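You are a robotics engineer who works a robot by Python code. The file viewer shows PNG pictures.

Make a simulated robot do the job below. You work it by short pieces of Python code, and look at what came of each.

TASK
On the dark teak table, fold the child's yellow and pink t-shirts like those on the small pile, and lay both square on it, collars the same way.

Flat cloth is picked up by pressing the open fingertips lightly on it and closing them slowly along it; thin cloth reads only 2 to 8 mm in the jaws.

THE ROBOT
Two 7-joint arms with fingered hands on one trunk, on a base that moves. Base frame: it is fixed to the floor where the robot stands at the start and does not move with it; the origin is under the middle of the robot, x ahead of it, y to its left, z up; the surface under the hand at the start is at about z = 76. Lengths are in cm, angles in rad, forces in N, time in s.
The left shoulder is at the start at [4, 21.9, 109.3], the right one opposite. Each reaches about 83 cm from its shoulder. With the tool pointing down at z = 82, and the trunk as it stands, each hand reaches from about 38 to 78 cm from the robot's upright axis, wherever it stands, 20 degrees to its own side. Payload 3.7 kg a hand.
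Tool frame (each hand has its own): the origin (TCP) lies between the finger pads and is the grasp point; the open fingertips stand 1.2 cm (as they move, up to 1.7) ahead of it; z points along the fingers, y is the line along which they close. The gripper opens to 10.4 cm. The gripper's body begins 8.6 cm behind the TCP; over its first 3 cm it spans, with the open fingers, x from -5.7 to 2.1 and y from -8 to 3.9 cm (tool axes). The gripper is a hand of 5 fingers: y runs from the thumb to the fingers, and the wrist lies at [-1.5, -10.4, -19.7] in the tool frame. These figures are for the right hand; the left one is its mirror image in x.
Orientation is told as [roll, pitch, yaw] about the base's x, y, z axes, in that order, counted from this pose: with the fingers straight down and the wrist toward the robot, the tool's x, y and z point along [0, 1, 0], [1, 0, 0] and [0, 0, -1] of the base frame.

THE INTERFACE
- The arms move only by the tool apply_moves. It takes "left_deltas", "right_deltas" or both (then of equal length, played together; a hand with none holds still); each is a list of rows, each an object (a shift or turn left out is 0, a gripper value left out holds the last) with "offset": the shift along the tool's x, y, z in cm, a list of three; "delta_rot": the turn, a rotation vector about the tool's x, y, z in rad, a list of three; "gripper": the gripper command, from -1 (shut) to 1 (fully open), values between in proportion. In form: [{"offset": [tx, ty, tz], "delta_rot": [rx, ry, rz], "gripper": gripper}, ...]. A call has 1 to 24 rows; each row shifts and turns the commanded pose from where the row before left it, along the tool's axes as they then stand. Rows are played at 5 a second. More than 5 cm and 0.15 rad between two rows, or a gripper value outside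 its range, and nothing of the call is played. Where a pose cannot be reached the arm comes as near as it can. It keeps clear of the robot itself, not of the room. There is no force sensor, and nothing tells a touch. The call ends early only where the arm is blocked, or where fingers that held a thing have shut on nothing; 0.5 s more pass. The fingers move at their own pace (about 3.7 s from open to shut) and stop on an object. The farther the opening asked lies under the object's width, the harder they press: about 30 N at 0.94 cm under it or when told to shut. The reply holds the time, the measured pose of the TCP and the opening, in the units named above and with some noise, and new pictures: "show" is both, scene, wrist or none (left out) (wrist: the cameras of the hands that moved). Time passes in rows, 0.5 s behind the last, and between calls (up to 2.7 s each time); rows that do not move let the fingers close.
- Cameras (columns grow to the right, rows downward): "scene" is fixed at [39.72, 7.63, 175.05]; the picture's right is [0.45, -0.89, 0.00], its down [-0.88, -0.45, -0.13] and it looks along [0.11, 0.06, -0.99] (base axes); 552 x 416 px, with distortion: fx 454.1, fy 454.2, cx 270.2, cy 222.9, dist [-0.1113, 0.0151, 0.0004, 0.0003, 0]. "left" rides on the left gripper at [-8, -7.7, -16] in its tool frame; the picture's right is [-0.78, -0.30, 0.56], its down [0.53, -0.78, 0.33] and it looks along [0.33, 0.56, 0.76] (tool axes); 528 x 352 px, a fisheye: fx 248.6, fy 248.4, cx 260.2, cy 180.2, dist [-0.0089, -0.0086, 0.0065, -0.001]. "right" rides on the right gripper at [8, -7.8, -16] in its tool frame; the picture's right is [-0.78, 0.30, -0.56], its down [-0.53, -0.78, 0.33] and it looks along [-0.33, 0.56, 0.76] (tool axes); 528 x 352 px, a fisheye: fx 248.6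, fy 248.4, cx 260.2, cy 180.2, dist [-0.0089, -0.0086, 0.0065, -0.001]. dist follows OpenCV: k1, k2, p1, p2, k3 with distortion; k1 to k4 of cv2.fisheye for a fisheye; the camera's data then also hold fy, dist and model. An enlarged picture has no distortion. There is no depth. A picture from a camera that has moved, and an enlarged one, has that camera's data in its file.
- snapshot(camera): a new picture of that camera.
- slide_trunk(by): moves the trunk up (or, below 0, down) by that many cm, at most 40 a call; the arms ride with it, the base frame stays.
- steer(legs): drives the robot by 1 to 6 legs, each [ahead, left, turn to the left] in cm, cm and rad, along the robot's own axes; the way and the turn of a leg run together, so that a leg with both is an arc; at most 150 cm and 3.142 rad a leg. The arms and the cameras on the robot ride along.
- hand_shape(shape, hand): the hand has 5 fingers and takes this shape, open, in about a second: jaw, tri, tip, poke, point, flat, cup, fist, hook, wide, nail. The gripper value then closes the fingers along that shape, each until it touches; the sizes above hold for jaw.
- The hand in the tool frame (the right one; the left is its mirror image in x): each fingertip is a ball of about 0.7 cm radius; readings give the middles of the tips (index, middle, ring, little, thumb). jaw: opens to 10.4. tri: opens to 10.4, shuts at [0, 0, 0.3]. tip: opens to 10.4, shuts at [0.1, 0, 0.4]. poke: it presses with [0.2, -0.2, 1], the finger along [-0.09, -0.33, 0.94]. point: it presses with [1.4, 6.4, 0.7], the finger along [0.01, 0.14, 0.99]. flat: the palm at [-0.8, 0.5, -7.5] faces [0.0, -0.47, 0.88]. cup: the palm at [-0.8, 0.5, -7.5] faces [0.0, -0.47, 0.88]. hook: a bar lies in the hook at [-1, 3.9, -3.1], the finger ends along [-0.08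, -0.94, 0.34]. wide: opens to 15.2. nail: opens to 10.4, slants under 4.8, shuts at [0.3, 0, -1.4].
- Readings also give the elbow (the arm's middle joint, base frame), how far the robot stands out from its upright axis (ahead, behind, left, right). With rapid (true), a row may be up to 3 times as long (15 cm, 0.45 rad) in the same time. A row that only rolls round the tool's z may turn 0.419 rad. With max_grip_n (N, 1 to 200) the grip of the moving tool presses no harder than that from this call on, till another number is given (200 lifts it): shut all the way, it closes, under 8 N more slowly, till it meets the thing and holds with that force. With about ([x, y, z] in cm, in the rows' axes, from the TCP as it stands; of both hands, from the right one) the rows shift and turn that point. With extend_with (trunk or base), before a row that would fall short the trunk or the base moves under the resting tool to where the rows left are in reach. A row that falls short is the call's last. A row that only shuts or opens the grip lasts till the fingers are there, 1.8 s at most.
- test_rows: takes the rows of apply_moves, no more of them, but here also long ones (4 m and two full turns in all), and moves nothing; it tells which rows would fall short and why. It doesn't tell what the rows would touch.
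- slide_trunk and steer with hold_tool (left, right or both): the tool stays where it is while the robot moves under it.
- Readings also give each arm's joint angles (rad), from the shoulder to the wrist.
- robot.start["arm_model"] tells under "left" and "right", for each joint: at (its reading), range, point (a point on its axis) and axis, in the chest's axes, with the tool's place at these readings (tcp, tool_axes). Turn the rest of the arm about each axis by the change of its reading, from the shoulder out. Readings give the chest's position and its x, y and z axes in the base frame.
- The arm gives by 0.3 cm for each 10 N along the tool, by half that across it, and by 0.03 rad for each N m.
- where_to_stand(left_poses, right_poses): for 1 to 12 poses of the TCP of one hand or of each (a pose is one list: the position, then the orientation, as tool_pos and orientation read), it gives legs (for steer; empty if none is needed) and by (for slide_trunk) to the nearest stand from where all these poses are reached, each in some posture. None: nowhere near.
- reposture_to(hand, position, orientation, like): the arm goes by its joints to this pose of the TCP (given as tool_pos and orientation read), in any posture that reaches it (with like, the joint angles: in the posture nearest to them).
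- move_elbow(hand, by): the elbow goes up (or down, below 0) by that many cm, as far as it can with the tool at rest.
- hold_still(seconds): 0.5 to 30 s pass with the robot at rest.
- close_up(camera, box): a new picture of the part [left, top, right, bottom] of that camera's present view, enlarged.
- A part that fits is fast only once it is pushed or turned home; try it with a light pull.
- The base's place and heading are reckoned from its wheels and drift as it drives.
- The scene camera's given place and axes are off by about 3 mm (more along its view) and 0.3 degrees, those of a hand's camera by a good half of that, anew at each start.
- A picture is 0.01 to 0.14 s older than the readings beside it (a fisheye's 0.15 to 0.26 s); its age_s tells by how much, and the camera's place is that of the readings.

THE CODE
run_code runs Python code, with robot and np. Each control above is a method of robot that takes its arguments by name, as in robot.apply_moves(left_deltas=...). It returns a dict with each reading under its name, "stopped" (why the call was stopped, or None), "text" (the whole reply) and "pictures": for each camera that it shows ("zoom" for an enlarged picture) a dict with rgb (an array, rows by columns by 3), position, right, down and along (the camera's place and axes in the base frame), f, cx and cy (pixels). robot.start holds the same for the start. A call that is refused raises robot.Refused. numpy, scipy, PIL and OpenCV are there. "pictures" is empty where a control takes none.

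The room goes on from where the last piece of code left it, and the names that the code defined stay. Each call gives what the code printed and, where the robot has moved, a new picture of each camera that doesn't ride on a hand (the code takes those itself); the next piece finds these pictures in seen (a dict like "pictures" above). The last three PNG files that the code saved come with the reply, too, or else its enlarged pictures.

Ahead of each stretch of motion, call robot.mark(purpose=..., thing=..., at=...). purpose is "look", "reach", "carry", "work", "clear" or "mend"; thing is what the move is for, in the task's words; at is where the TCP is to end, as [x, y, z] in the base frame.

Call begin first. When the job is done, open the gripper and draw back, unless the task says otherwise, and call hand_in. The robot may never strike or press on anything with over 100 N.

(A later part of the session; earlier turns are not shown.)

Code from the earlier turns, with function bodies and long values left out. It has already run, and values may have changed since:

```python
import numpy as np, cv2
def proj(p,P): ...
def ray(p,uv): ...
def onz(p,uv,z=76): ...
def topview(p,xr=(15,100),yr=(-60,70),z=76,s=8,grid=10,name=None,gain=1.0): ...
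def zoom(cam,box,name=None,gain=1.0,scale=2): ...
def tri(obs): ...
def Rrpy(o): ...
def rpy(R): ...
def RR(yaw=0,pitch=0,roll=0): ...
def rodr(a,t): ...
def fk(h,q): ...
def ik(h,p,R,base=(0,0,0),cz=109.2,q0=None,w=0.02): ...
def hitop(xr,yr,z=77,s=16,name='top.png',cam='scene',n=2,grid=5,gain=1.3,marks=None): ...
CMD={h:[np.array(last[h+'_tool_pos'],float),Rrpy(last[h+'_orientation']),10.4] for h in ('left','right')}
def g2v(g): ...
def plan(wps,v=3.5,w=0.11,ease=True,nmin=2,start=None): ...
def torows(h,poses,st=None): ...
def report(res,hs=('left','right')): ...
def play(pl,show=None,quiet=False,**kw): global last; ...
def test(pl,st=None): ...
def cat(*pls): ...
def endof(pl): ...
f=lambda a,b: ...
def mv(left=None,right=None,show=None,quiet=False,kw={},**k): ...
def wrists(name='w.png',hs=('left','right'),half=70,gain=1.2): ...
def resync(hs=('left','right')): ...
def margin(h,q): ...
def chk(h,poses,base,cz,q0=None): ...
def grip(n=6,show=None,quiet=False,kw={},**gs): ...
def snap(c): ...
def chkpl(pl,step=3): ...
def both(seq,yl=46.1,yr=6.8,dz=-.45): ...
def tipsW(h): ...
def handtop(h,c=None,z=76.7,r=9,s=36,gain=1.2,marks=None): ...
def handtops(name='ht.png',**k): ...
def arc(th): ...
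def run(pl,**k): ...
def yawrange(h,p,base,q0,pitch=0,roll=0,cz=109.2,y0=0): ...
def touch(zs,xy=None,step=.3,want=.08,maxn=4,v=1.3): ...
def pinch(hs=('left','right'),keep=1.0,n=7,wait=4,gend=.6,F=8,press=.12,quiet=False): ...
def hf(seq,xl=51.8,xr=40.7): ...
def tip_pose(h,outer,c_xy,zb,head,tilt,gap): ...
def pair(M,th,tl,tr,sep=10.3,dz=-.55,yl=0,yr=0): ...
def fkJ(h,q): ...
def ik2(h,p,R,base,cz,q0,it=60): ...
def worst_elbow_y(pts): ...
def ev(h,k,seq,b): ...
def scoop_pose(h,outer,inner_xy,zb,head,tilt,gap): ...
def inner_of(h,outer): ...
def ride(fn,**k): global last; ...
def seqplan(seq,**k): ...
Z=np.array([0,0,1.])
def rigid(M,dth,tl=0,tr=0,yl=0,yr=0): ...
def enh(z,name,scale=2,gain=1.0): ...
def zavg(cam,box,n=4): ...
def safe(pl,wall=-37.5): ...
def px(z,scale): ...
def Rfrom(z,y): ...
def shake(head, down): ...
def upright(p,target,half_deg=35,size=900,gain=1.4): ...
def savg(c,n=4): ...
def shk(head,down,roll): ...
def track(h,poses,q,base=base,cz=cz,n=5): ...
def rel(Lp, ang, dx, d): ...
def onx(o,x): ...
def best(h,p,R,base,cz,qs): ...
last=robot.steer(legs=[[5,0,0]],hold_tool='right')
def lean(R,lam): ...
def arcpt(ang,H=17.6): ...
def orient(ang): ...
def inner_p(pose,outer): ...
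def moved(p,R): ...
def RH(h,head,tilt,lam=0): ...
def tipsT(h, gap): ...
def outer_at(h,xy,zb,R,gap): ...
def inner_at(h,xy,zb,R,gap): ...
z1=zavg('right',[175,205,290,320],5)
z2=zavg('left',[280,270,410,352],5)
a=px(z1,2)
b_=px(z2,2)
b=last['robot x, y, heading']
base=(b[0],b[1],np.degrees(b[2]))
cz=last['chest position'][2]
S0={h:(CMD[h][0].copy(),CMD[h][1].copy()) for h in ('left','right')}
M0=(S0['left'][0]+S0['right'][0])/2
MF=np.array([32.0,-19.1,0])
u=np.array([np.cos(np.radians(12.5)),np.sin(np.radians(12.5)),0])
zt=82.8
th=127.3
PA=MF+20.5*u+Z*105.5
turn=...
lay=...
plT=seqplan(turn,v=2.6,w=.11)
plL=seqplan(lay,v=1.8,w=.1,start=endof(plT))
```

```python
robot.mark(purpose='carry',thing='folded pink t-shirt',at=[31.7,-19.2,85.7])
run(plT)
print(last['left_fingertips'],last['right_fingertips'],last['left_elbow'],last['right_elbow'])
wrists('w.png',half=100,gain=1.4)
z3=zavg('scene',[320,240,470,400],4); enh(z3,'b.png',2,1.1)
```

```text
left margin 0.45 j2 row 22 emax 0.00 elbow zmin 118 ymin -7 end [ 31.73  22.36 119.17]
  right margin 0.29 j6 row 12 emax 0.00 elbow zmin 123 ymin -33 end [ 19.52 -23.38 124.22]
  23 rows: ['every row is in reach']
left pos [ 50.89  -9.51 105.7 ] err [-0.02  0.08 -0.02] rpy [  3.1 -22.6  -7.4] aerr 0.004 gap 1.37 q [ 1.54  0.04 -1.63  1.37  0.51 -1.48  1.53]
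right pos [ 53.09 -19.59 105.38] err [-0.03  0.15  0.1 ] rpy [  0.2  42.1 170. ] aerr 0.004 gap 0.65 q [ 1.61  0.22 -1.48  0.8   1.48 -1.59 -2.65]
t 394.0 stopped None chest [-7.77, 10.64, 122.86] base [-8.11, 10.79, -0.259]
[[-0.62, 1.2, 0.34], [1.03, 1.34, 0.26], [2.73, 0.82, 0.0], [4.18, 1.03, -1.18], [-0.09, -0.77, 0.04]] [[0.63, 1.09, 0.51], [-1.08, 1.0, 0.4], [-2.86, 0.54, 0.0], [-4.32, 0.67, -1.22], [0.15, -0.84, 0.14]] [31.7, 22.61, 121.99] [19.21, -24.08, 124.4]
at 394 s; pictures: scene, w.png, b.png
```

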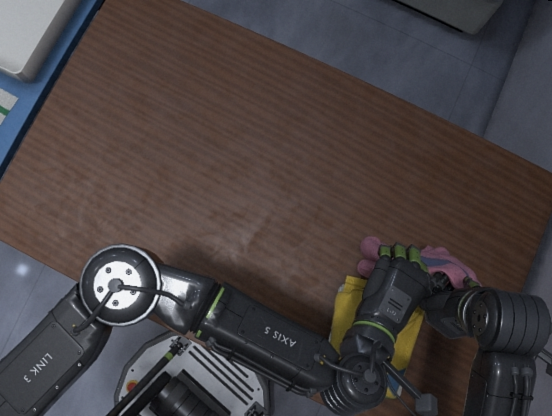

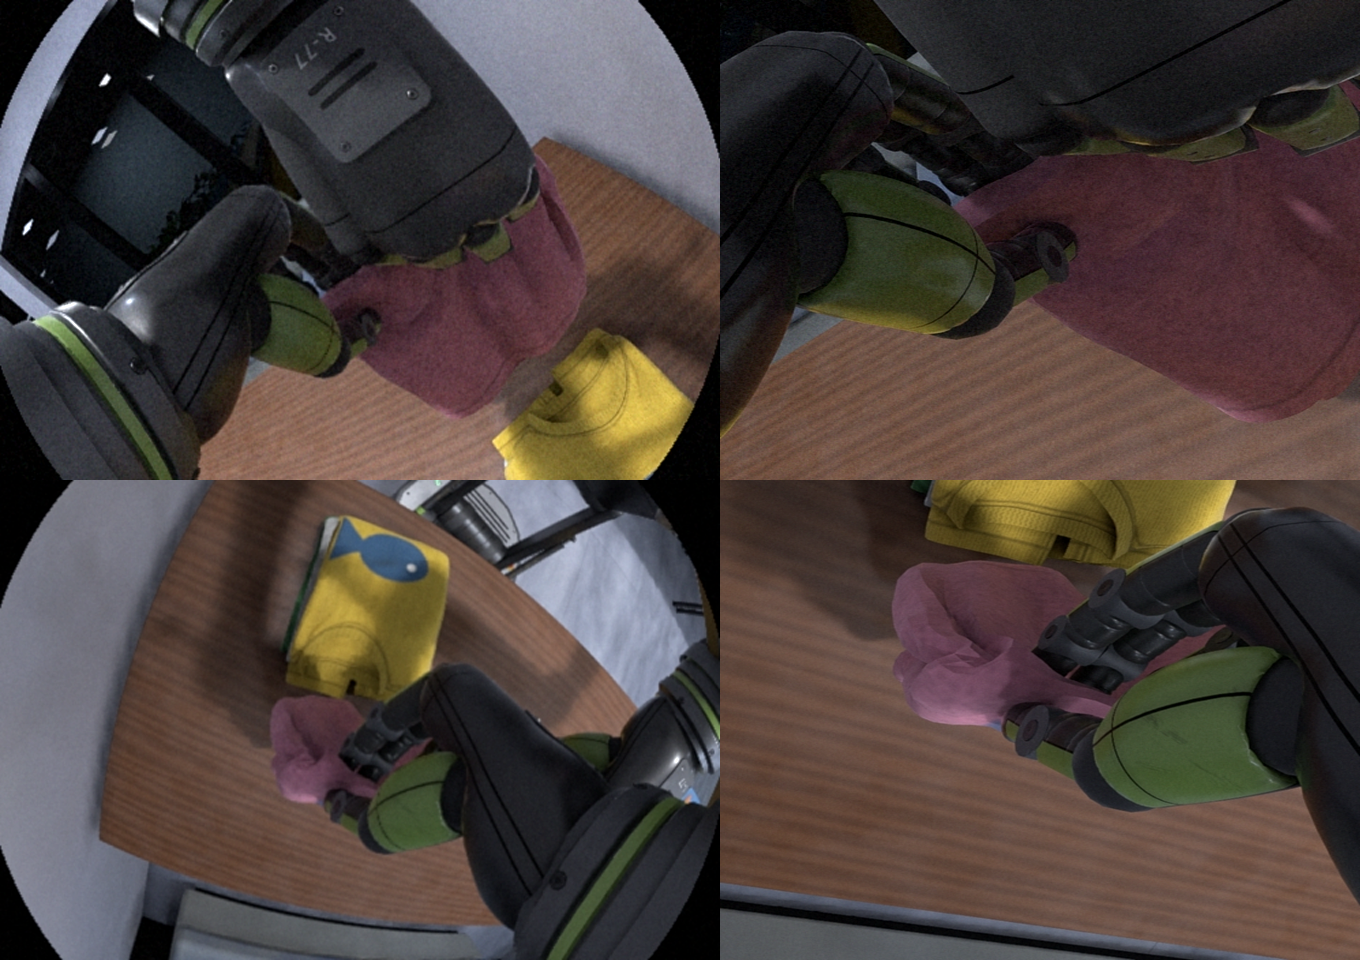

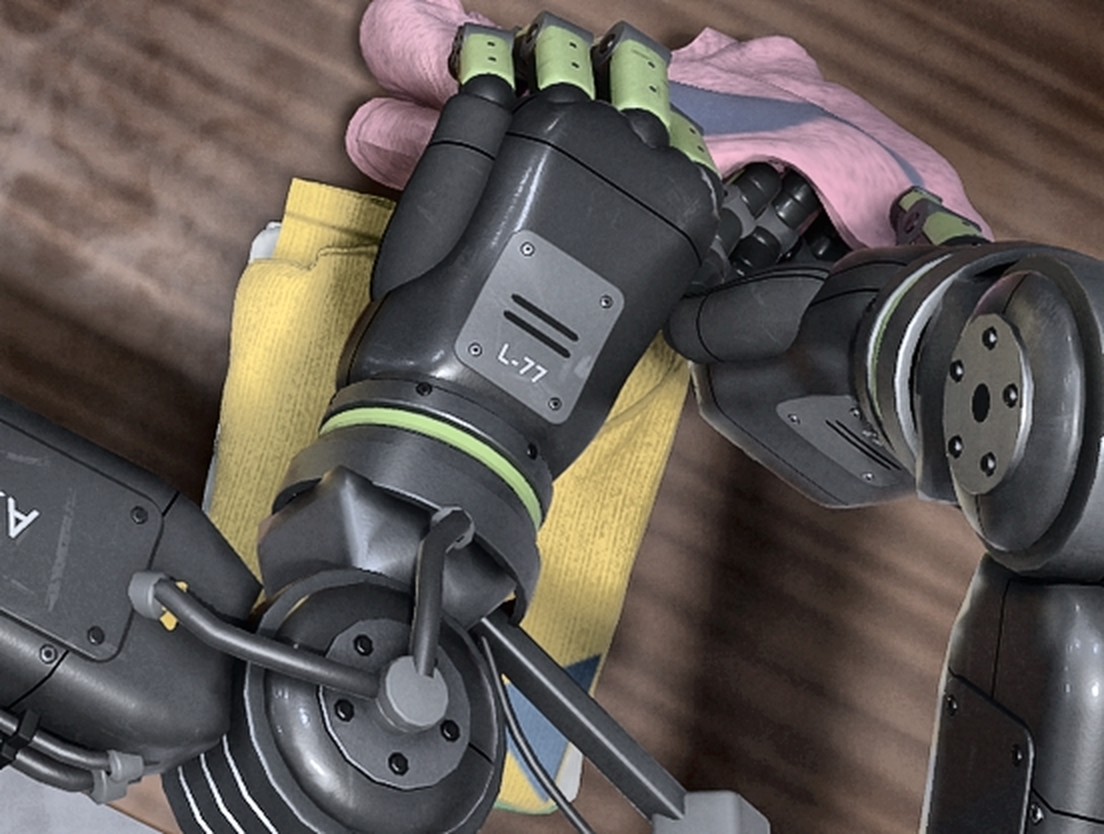

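```python
z1=zavg('right',[180,130,300,250],6); enh(z1,'a.png',2,1.5)
z2=zavg('left',[270,90,500,330],6); enh(z2,'b.png',2,1.5)
print(z1['position'],z2['position'])
```

```text
[ 46.73 -26.45 122.53] [ 36.78 -16.6  117.04]
at 394 s; pictures: a.png, b.png
```

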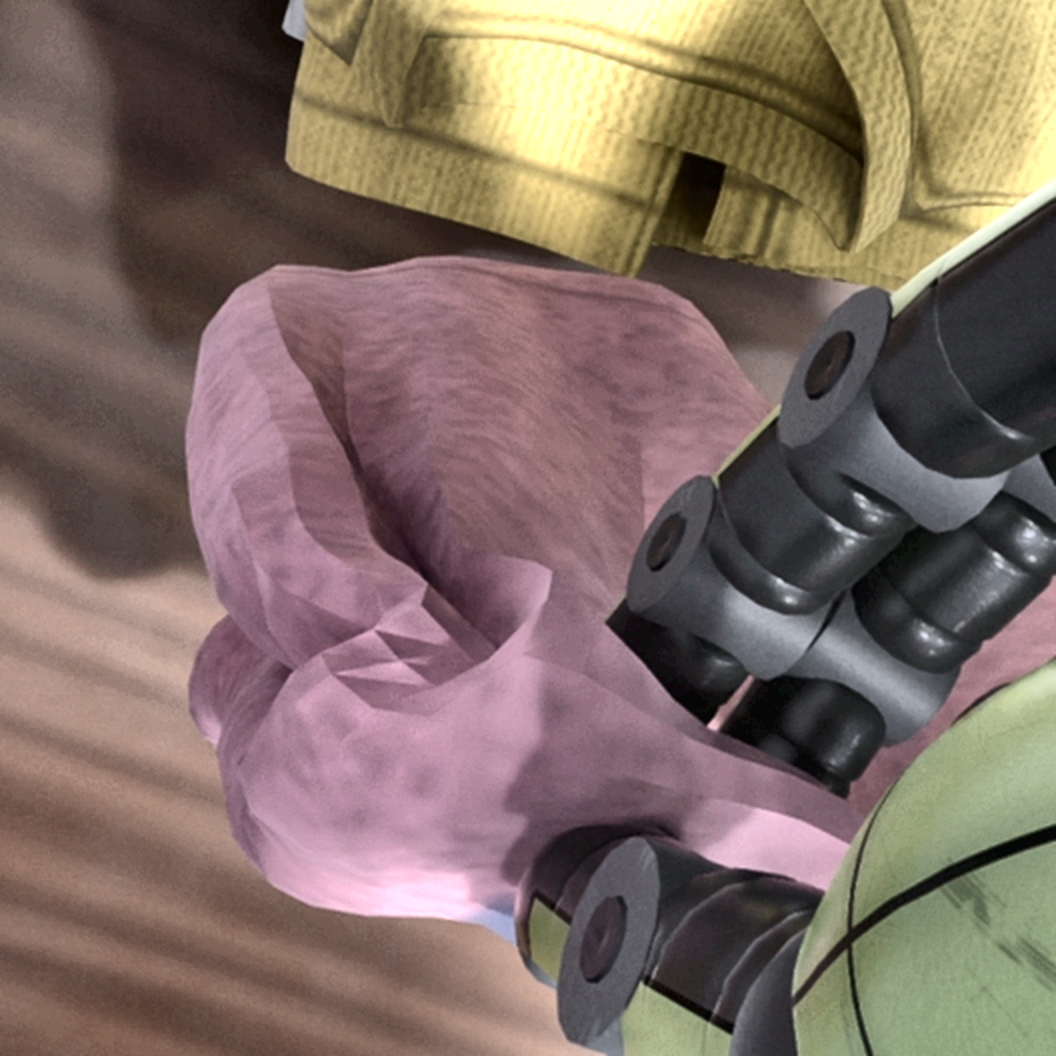

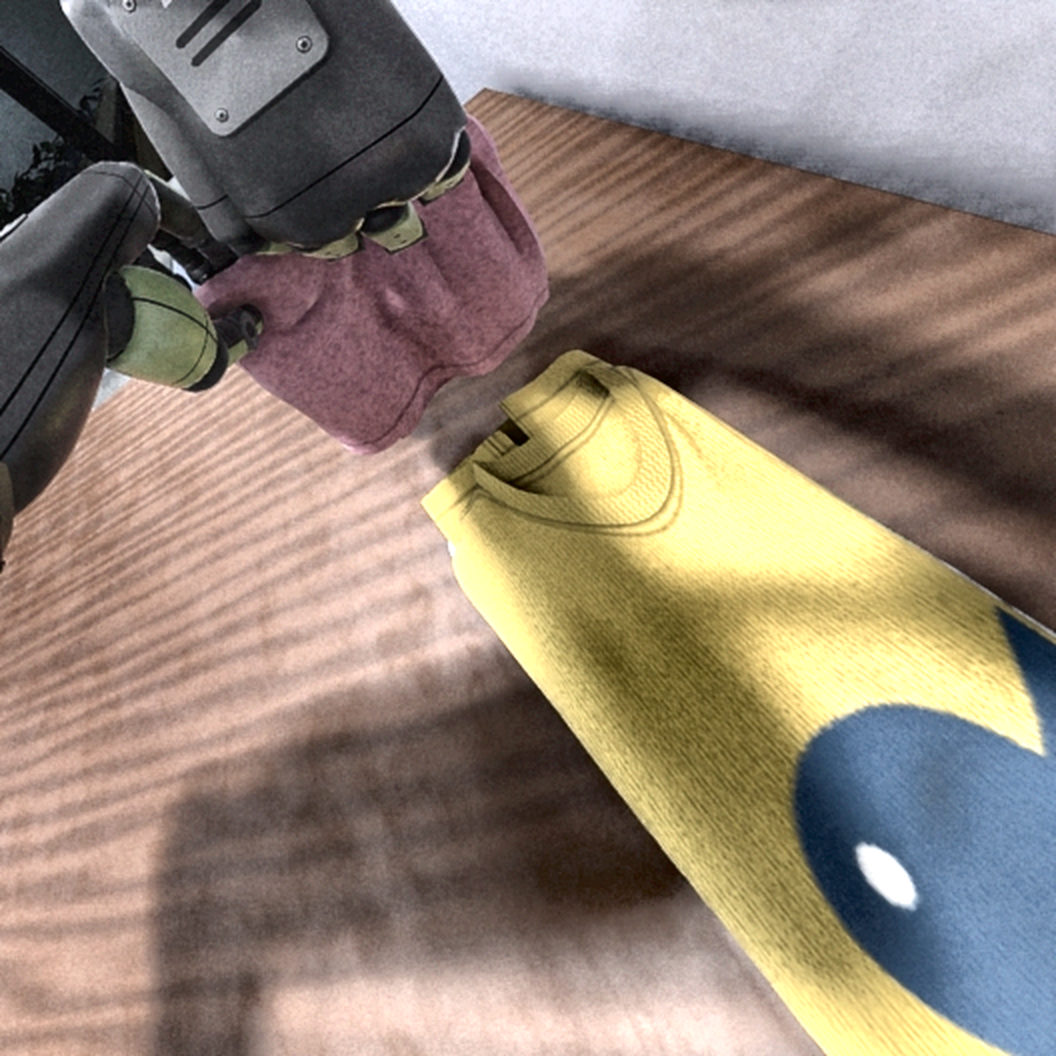

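```python
a=px(z1,2); b_=px(z2,2); c_=px(z3,2)
def dens(pts,n=12): 
    pts=np.array(pts,float); return np.vstack([np.linspace(pts[i],pts[i+1],n,endpoint=False) for i in range(len(pts)-1)])
Rr_=dens([(190,440),(203,330),(240,285),(275,267),(350,270),(415,257),(500,262),(620,275),(690,305),(770,410)])
N_=np.array([29.4,-19.4,0]); v_=np.array([-u[1],u[0],0])
for uv in [(548,293),(533,315),(520,340),(495,368),(470,376),(450,378),(430,400),(415,428)]:
    o=[(tri([b_(*uv),a(*r)]),r) for r in Rr_]; o.sort(key=lambda t:t[0][1][0]); X=o[0][0][0]
    print(uv,o[0][1].round(),X.round(1),o[0][0][1],'s %.1f t %.1f'%((X-N_)@u,(X-N_)@v_))
for uv in [(380,450),(350,448)]:
    X=onz(*b_(*uv),z=88.5)[0]; print(uv,X.round(1),'s %.1f t %.1f'%((X-N_)@u,(X-N_)@v_))
M=(CMD['left'][0]+CMD['right'][0])/2; print('TCP s %.1f t %.1f'%((M-N_)@u,(M-N_)@v_),M)
print('yellow hem R',tri([a(287,165),b_(577,350)]),'collar tip R',tri([a(395,125),b_(588,368)]),'tip L',tri([a(850,248),b_(475,462)]))
```

```text
(548, 293) [429. 258.] [ 50.9 -21.8  92.8] [0.0, 0.0] s 20.4 t -7.0
(533, 315) [530. 265.] [ 50.4 -20.3  92.6] [0.01, 0.01] s 20.3 t -5.5
(520, 340) [600. 273.] [ 50.2 -19.   91.3] [0.02, 0.02] s 20.4 t -4.1
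(495, 368) [697. 314.] [ 50.3 -16.9  89.8] [0.0, 0.0] s 20.9 t -2.1
(470, 376) [743. 375.] [ 51.  -15.4  89. ] [0.03, 0.03] s 22.0 t -0.8
(450, 378) [763. 401.] [ 51.5 -14.5  88.7] [0.33, 0.33] s 22.6 t 0.0
(430, 400) [763. 401.] [ 52.2 -12.6  85.3] [1.02, 1.02] s 23.8 t 1.7
(415, 428) [763. 401.] [ 53.1 -10.2  80.6] [1.74, 1.74] s 25.1 t 3.8
(380, 450) [50.1 -7.4 88.5] s 22.8 t 7.3
(350, 448) [51.2 -5.3 88.5] s 24.3 t 9.0
TCP s 23.1 t -0.3 [ 52.01 -14.66 105.5 ]
yellow hem R (array([ 52.32, -22.76,  81.29]), [0.62, 0.62]) collar tip R (array([ 50.31, -21.73,  83.43]), [0.26, 0.26]) tip L (array([ 48.79, -11.98,  82.4 ]), [0.48, 0.48])
at 394 s; pictures: none, as the robot has not moved
```

```python
MF=np.array([32.05,-19.4,0])
lay1=[rigid(MF+19.5*u+Z*100.7,th,0,-17,-6,-10),rigid(MF+17.7*u+Z*99.0,th,-1,-16,-6,-9),rigid(MF+14*u+Z*97.4,th,-2,-14,-5,-8),rigid(MF+11*u+Z*95.4,th,-3,-12,-5,-7)]
lay2=[rigid(MF+6.8*u+Z*91.6,th,-4,-9,-4,-5),rigid(MF+2.7*u+Z*88.5,th,-5,-7,-3,-3),rigid(MF-.3*u+Z*85.8,th,-5,-6,-2,-2)]
pl1=seqplan(lay1,v=1.7,w=.1); pl2=seqplan(lay2,v=1.6,w=.1,start=endof(pl1))
print(safe(cat(pl1,pl2)))
robot.mark(purpose='carry',thing='folded pink t-shirt',at=[31.7,-19.4,85.8])
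run(pl1)
print(last['left_elbow'],last['right_elbow'])
wrists('w.png',half=100,gain=1.5)
z3=zavg('scene',[320,240,470,400],4); enh(z3,'b.png',2,1.1)
```

```text
left margin 0.07 j2 row 21 emax 0.00 elbow zmin 109 ymin -13 end [ 23.05  12.66 108.51]
  right margin 0.32 j7 row 0 emax 0.00 elbow zmin 118 ymin -37 end [  7.54 -37.06 115.38]
  22 rows: ['every row is in reach']
True
  left margin 0.32 j2 row 10 emax 0.00 elbow zmin 116 ymin -9 end [ 29.67  18.52 115.58]
  right margin 0.32 j7 row 0 emax 0.00 elbow zmin 119 ymin -32 end [ 14.2  -31.92 119.1 ]
  11 rows: ['every row is in reach']
left pos [ 41.72 -11.84  95.6 ] err [ 0.04  0.11 -0.02] rpy [  3.  -25.8  -6.6] aerr 0.003 gap 1.37 q [ 1.23 -0.07 -1.64  1.47  0.15 -1.69  1.67]
right pos [ 43.96 -21.98  95.26] err [0.07 0.11 0.08] rpy [  0.6  35.9 173.3] aerr 0.005 gap 0.65 q [ 1.45  0.52 -1.53  1.27  1.48 -1.54 -2.52]
t 397.8 stopped None chest [-7.86, 10.6, 122.48] base [-8.11, 10.79, -0.259]
[28.81, 19.61, 111.99] [14.09, -32.01, 119.2]
at 398 s; pictures: scene, w.png, b.png
```

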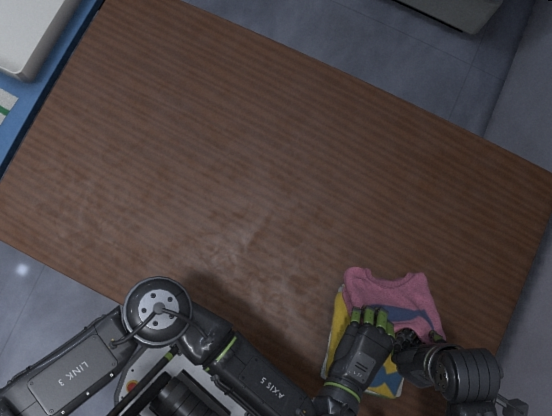

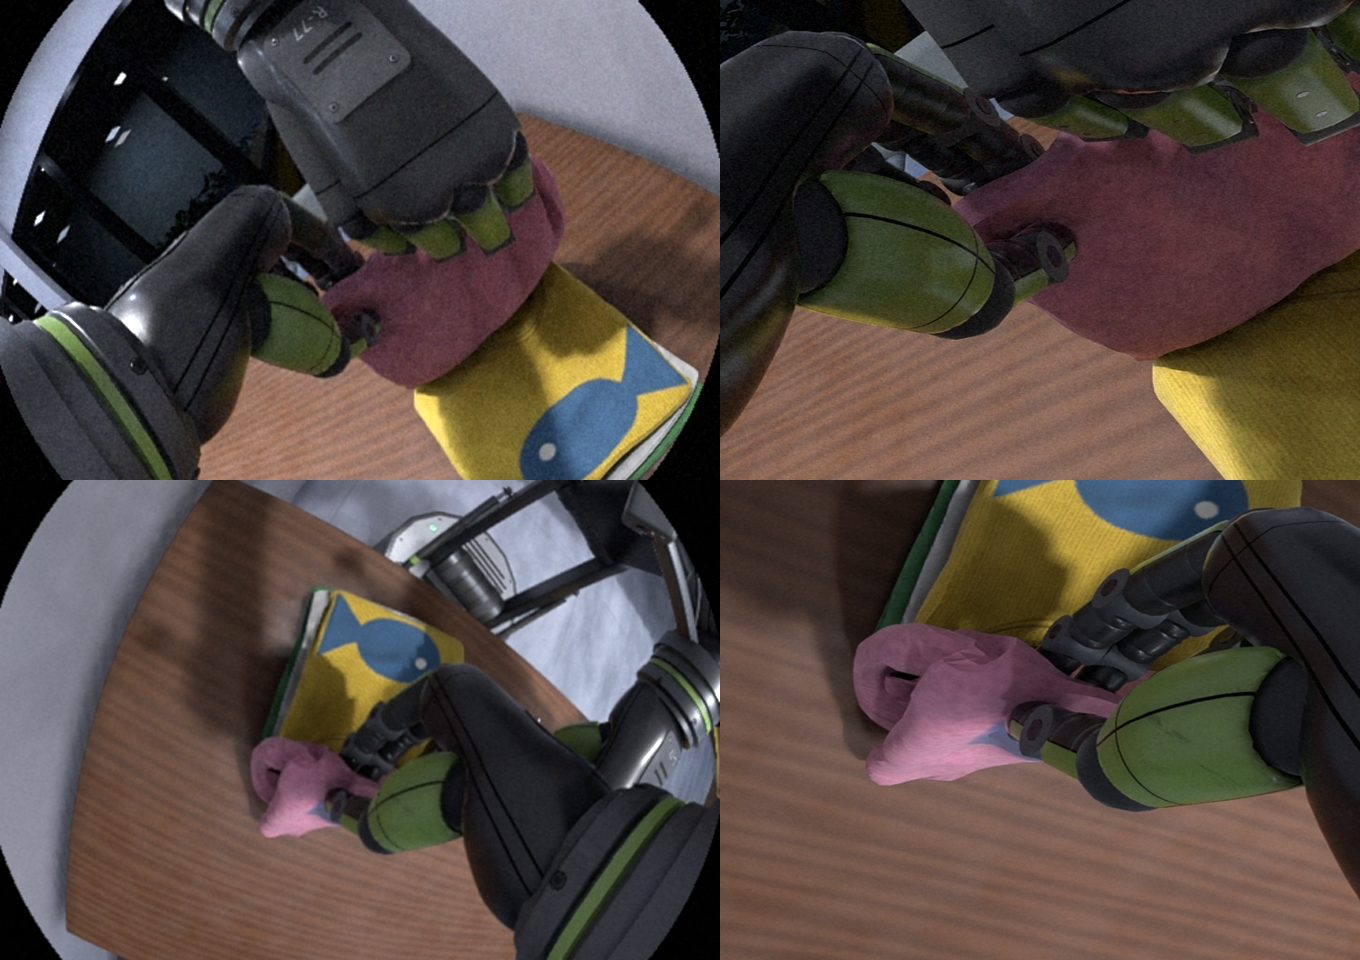

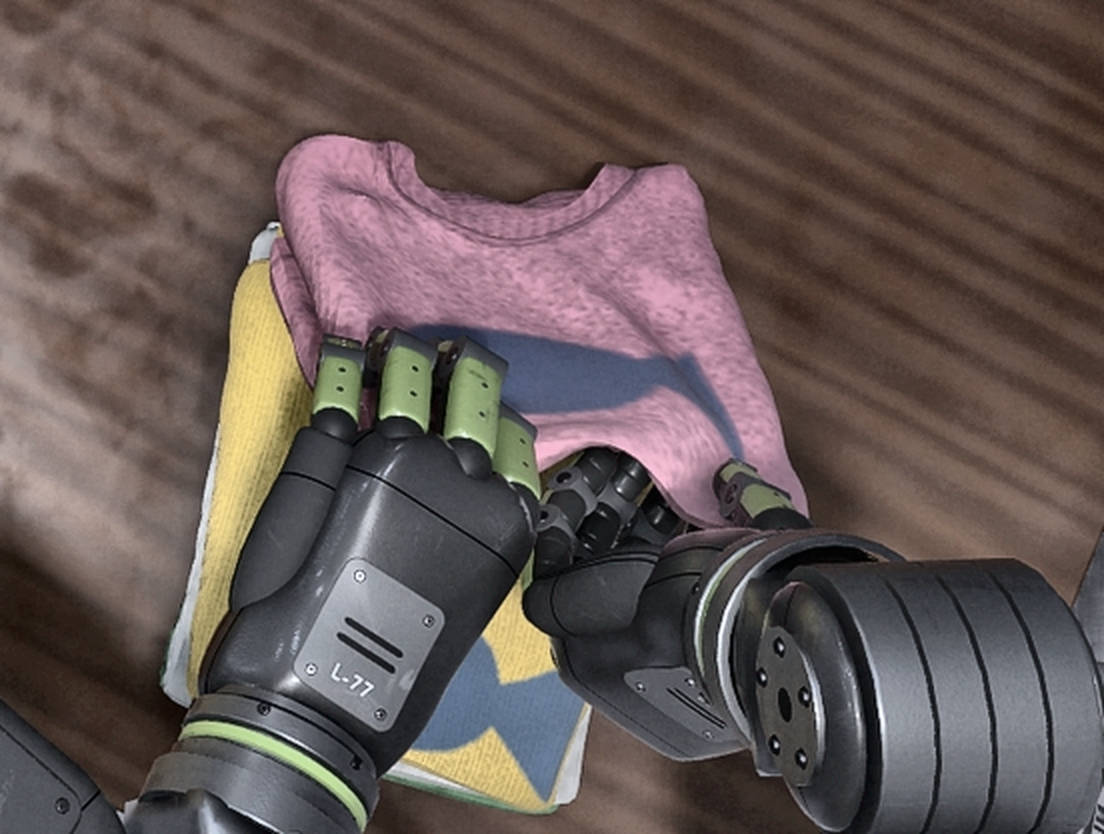

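```python
hitop((24,58),(-33,1),85,28,'a.png',grid=2);
z2=zavg('left',[260,170,420,310],6); enh(z2,'b.png',2,1.5)
z1=zavg('right',[170,160,280,270],6); enh(z1,'c.png',2,1.4)
```

```text
at 398 s; pictures: a.png, b.png, c.png
```

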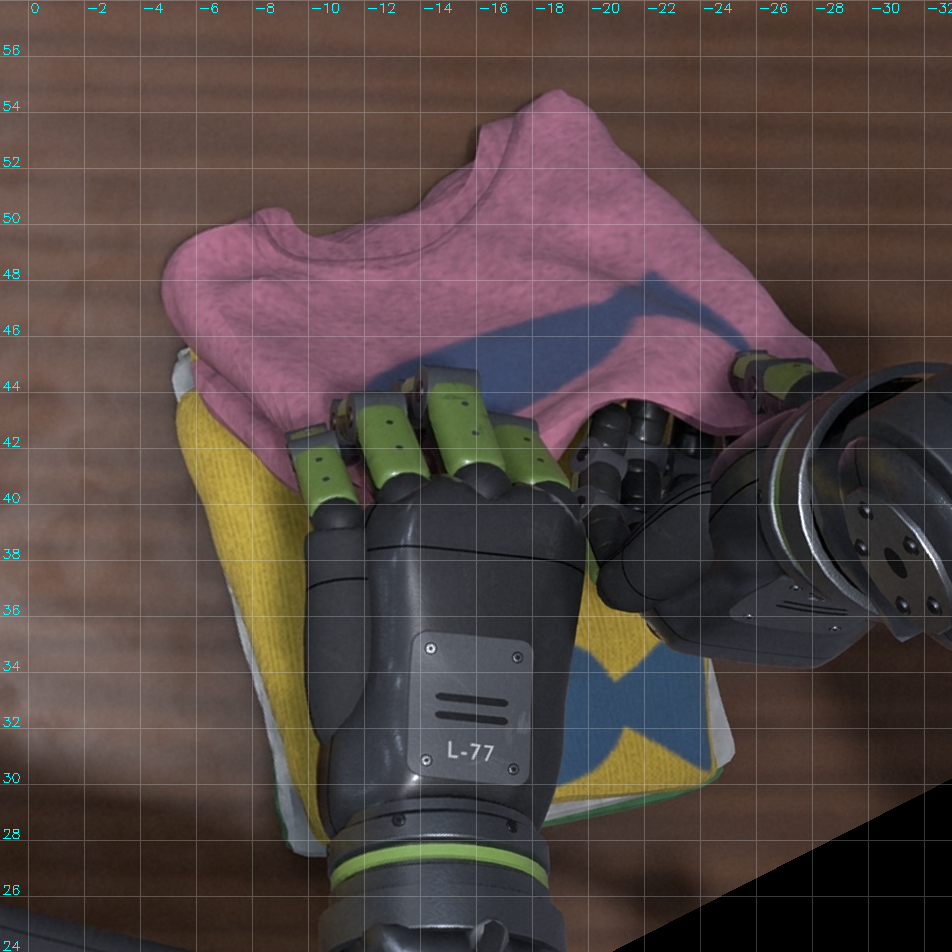

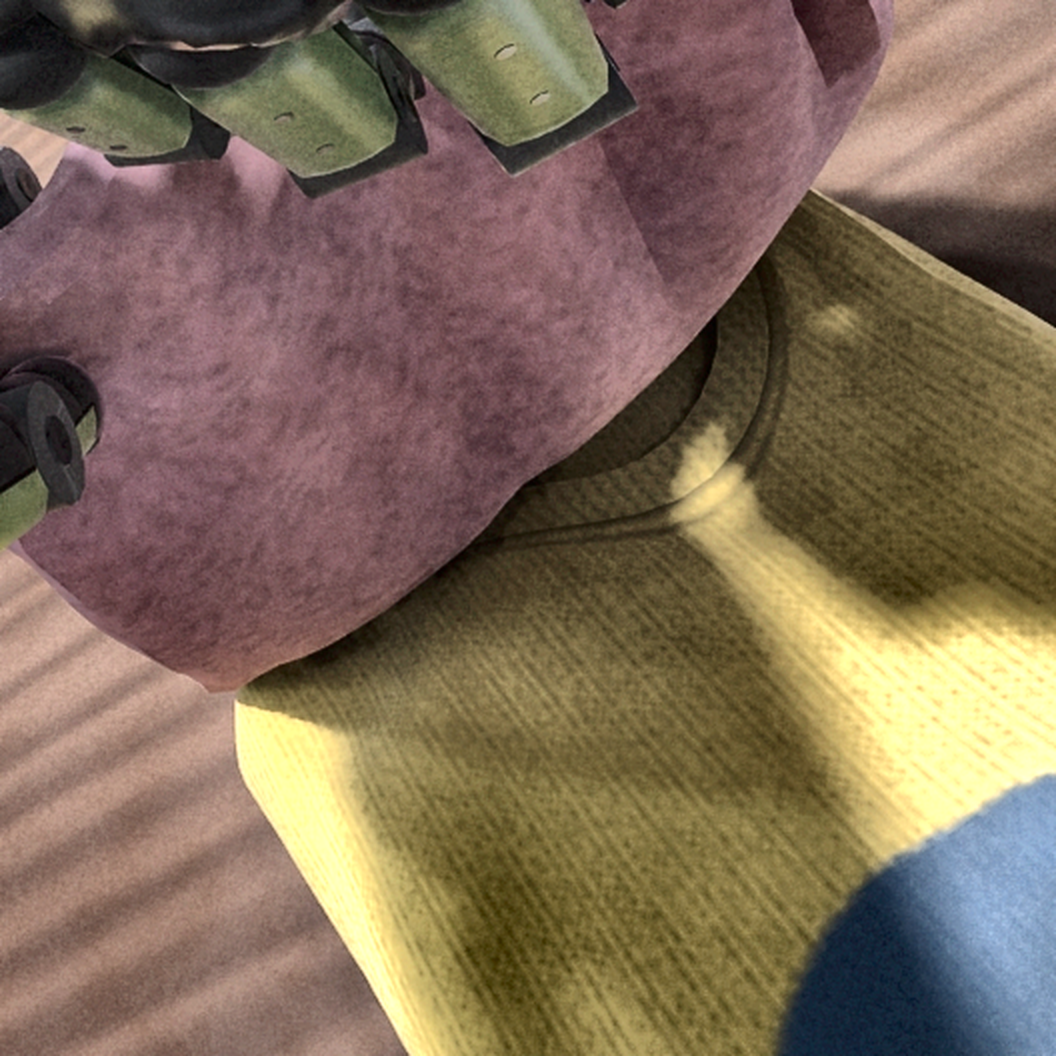

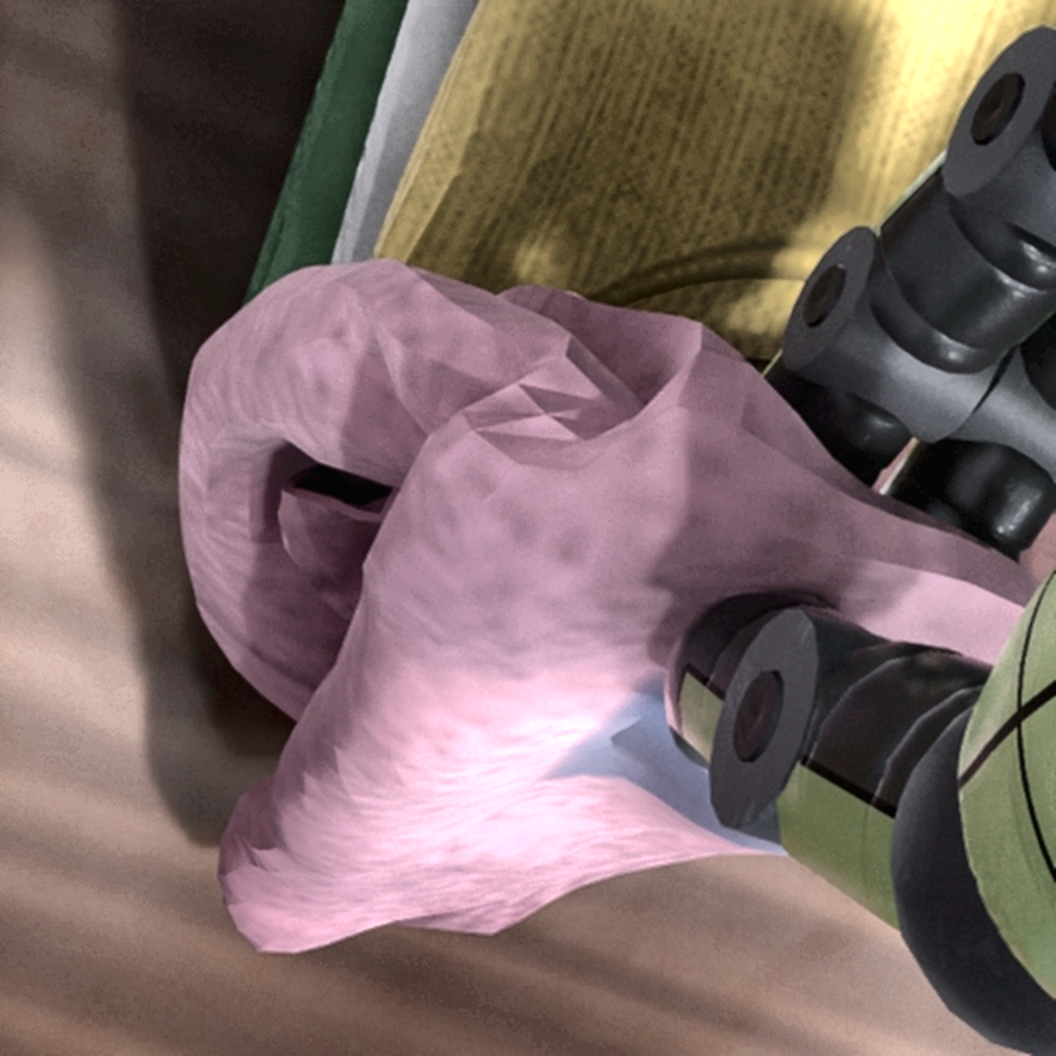

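```python
robot.mark(purpose='carry',thing='folded pink t-shirt',at=[31.7,-19.4,85.8])
run(pl2)
print(last['left_elbow'],last['right_elbow'])
wrists('w.png',half=100,gain=1.5)
hitop((24,58),(-33,1),84,28,'a.png',grid=2);
```

```text
left margin 0.11 j2 row 10 emax 0.00 elbow zmin 106 ymin -13 end [ 22.21  13.94 105.57]
  right margin 0.47 j7 row 0 emax 0.00 elbow zmin 118 ymin -37 end [  7.55 -37.13 115.27]
  11 rows: ['every row is in reach']
left pos [ 30.55 -14.34  85.96] err [-0.1   0.05 -0.06] rpy [  3.  -28.   -3.7] aerr 0.005 gap 1.37 q [ 0.77 -0.26 -1.62  1.31 -0.33 -1.8   1.67]
right pos [ 32.87 -24.41  85.67] err [0.01 0.13 0.09] rpy [  0.6  30.2 178. ] aerr 0.008 gap 0.65 q [ 1.27  0.77 -1.6   1.6   1.41 -1.44 -2.5 ]
t 400.7 stopped None chest [-8.0, 10.56, 122.52] base [-8.11, 10.79, -0.259]
[18.89, 16.0, 101.02] [7.5, -37.01, 115.4]
at 405 s; pictures: scene, w.png, a.png
```

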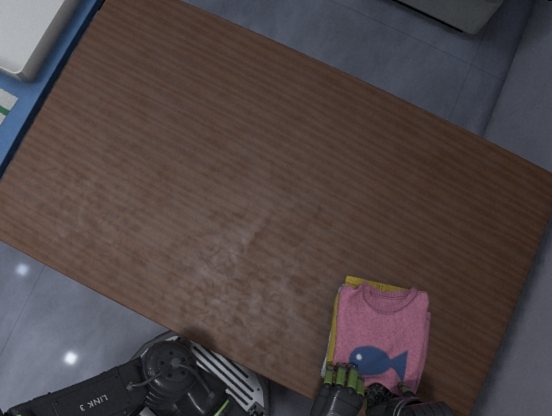

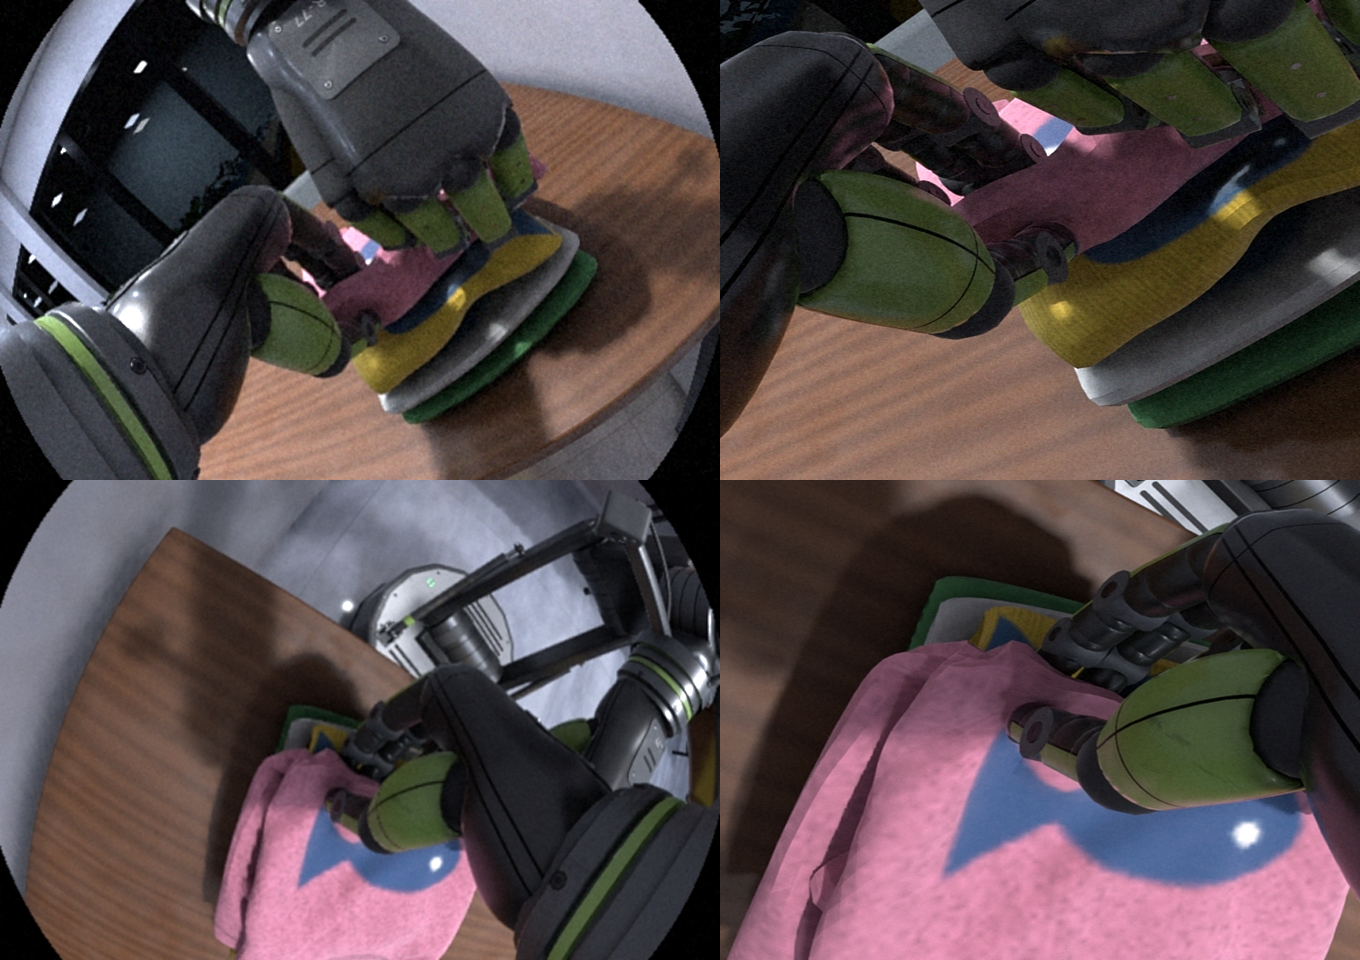

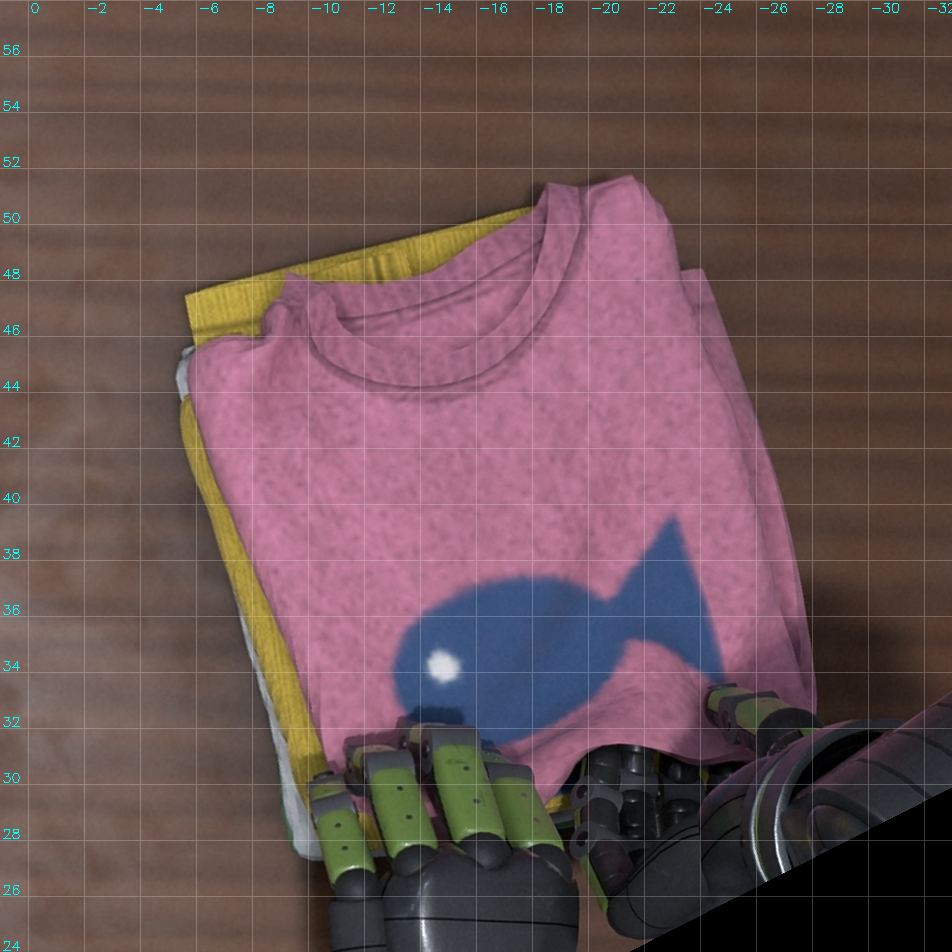

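```python
v_=np.array([-u[1],u[0],0])
fin=rigid(MF-.55*u+1.35*v_+Z*85.3,th-4.5,-5,-6,1,1)
robot.mark(purpose='carry',thing='folded pink t-shirt',at=list(map(float,MF-.55*u+1.35*v_+Z*85.3)))
run(seqplan([fin],v=.7,w=.05,nmin=3))
print(last['left_elbow'],last['right_elbow'])
wrists('w.png',half=100,gain=1.5)
hitop((24,58),(-33,1),84,28,'a.png',grid=2);
```

```text
left margin 0.16 j2 row 0 emax 0.00 elbow zmin 100 ymin -12 end [ 19.71  17.3  100.5 ]
  right margin 0.50 j7 row 0 emax 0.00 elbow zmin 999 ymin -37 end [  7.39 -37.09 114.81]
  3 rows: ['every row is in reach']
left pos [ 30.44 -12.98  85.53] err [-0.08  0.08  0.01] rpy [  3.2 -27.8  -5.3] aerr 0.001 gap 1.37 q [ 0.73 -0.21 -1.59  1.39 -0.39 -1.79  1.62]
right pos [ 31.96 -23.26  85.17] err [0.04 0.08 0.09] rpy [  0.   30.1 176.4] aerr 0.005 gap 0.67 q [ 1.25  0.77 -1.61  1.64  1.4  -1.43 -2.44]
t 406.4 stopped None chest [-8.01, 10.57, 122.5] base [-8.11, 10.79, -0.259]
[18.73, 17.78, 99.69] [7.3, -37.09, 114.99]
at 407 s; pictures: scene, w.png, a.png
```

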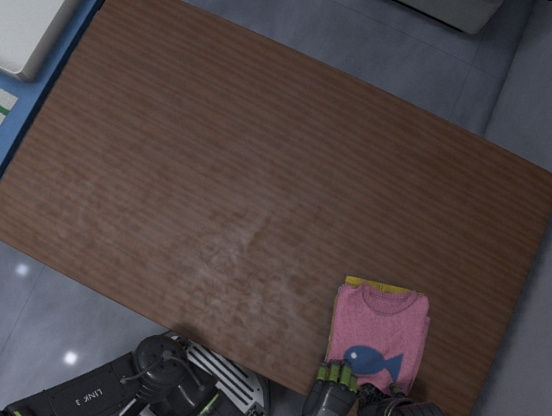

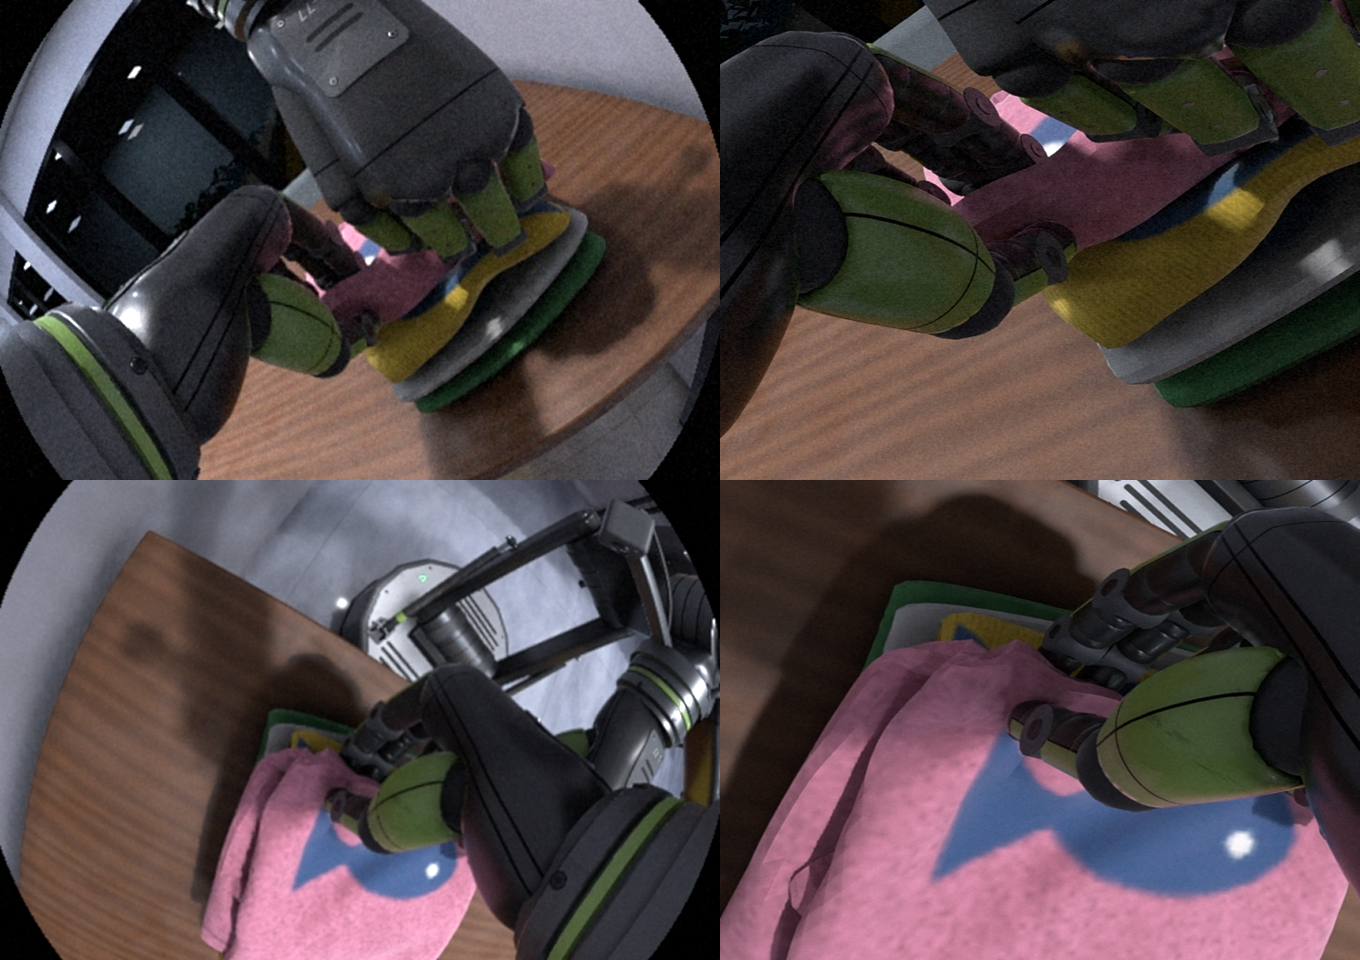

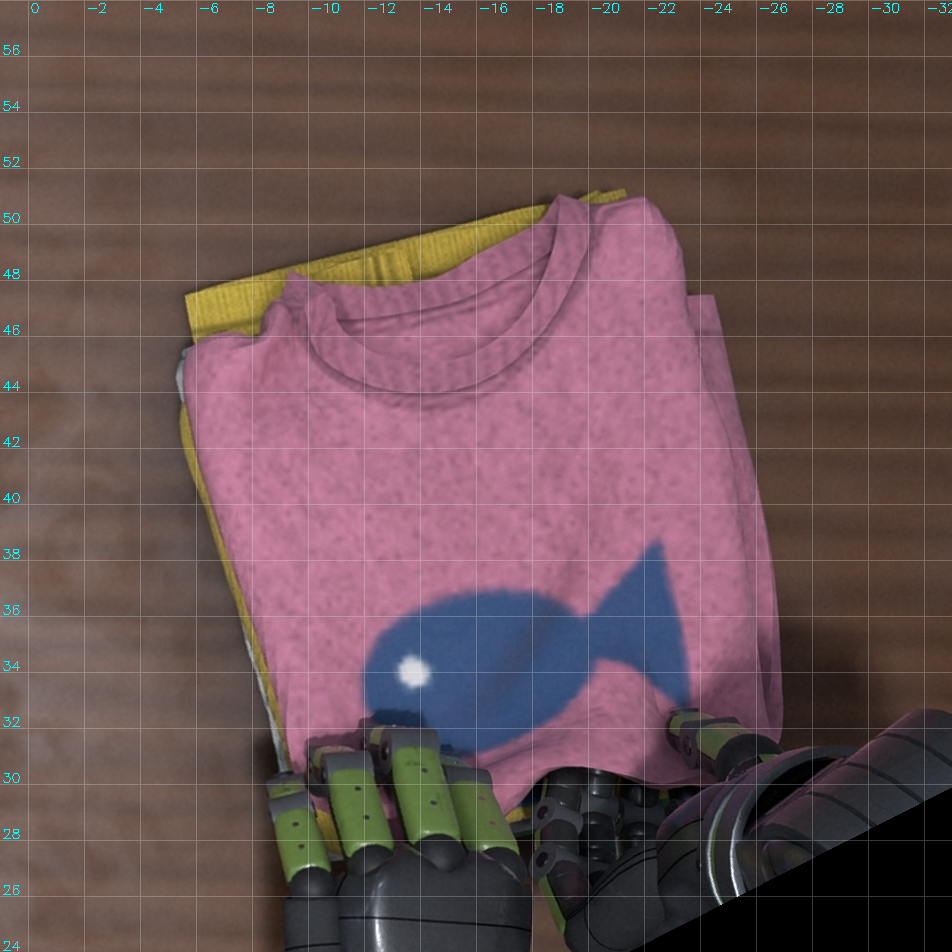

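```python
report(last); print(tipsW('left')[[0,1,4]],tipsW('right')[[0,1,4]],last['right_elbow'])
def relrows(h,gs,dtilt,back):
    p,R,_=CMD[h]; g0=1.2; inner=p+R@tipsT(h,g0)[1]; zo=(p+R@tipsT(h,g0)[0])[2]; out=[]
    for gg in gs:
        f=max(0,(gg-g0))/(gs[-1]-g0); ge=max(gg,g0)
        R2=R@rodr([1,0,0],np.radians(dtilt*f)*(1 if h=='left' else -1))
        o,i=tipsT(h,ge); p2=inner-R2@i-u*back*f; p2[2]=zo-(R2@o)[2]
        out.append((p2,R2,gg))
    return out
gs=[.8,1.5,2.2,2.9,3.6,4.3,4.9,5.2]
plo={'left':relrows('left',gs,8,0),'right':relrows('right',gs,9,0)}
for h in plo:
    p,R,g_=plo[h][-1]; print(h,p,'outer',p+R@tipsT(h,g_)[0],'inner',p+R@tipsT(h,g_)[1],'tilt',np.degrees(np.arccos(-R[2,2])))
print(safe(plo,wall=-38.2))
```

```text
left pos [ 30.44 -12.98  85.53] err [-0.08  0.08  0.01] rpy [  3.2 -27.8  -5.3] aerr 0.001 gap 1.37 q [ 0.73 -0.21 -1.59  1.39 -0.39 -1.79  1.62]
right pos [ 31.96 -23.26  85.17] err [0.04 0.08 0.09] rpy [  0.   30.1 176.4] aerr 0.005 gap 0.67 q [ 1.25  0.77 -1.61  1.64  1.4  -1.43 -2.44]
t 406.4 stopped None chest [-8.01, 10.57, 122.5] base [-8.11, 10.79, -0.259]
[[ 31.61 -13.69  85.76]
 [ 31.81 -12.06  85.98]
 [ 29.8  -12.96  85.03]] [[ 31.1  -23.83  84.31]
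 [ 31.36 -22.14  84.32]
 [ 32.75 -23.46  85.47]] [7.3, -37.09, 114.99]
left [ 28.62 -12.91  86.04] outer [ 25.59 -12.64  84.68] inner [ 31.88 -13.16  86.76] tilt 20.029416151971045
right [ 30.01 -23.23  85.64] outer [ 27.06 -23.05  84.05] inner [ 33.19 -23.42  86.59] tilt 20.89351360283553
  left margin 0.18 j6 row 7 emax 0.00 elbow zmin 100 ymin -11 end [18.73 17.5  99.59]
  right margin 0.45 j6 row 7 emax 0.00 elbow zmin 999 ymin -37 end [  8.42 -36.43 115.01]
  8 rows: ['every row is in reach']
True
at 407 s; pictures: scene
```

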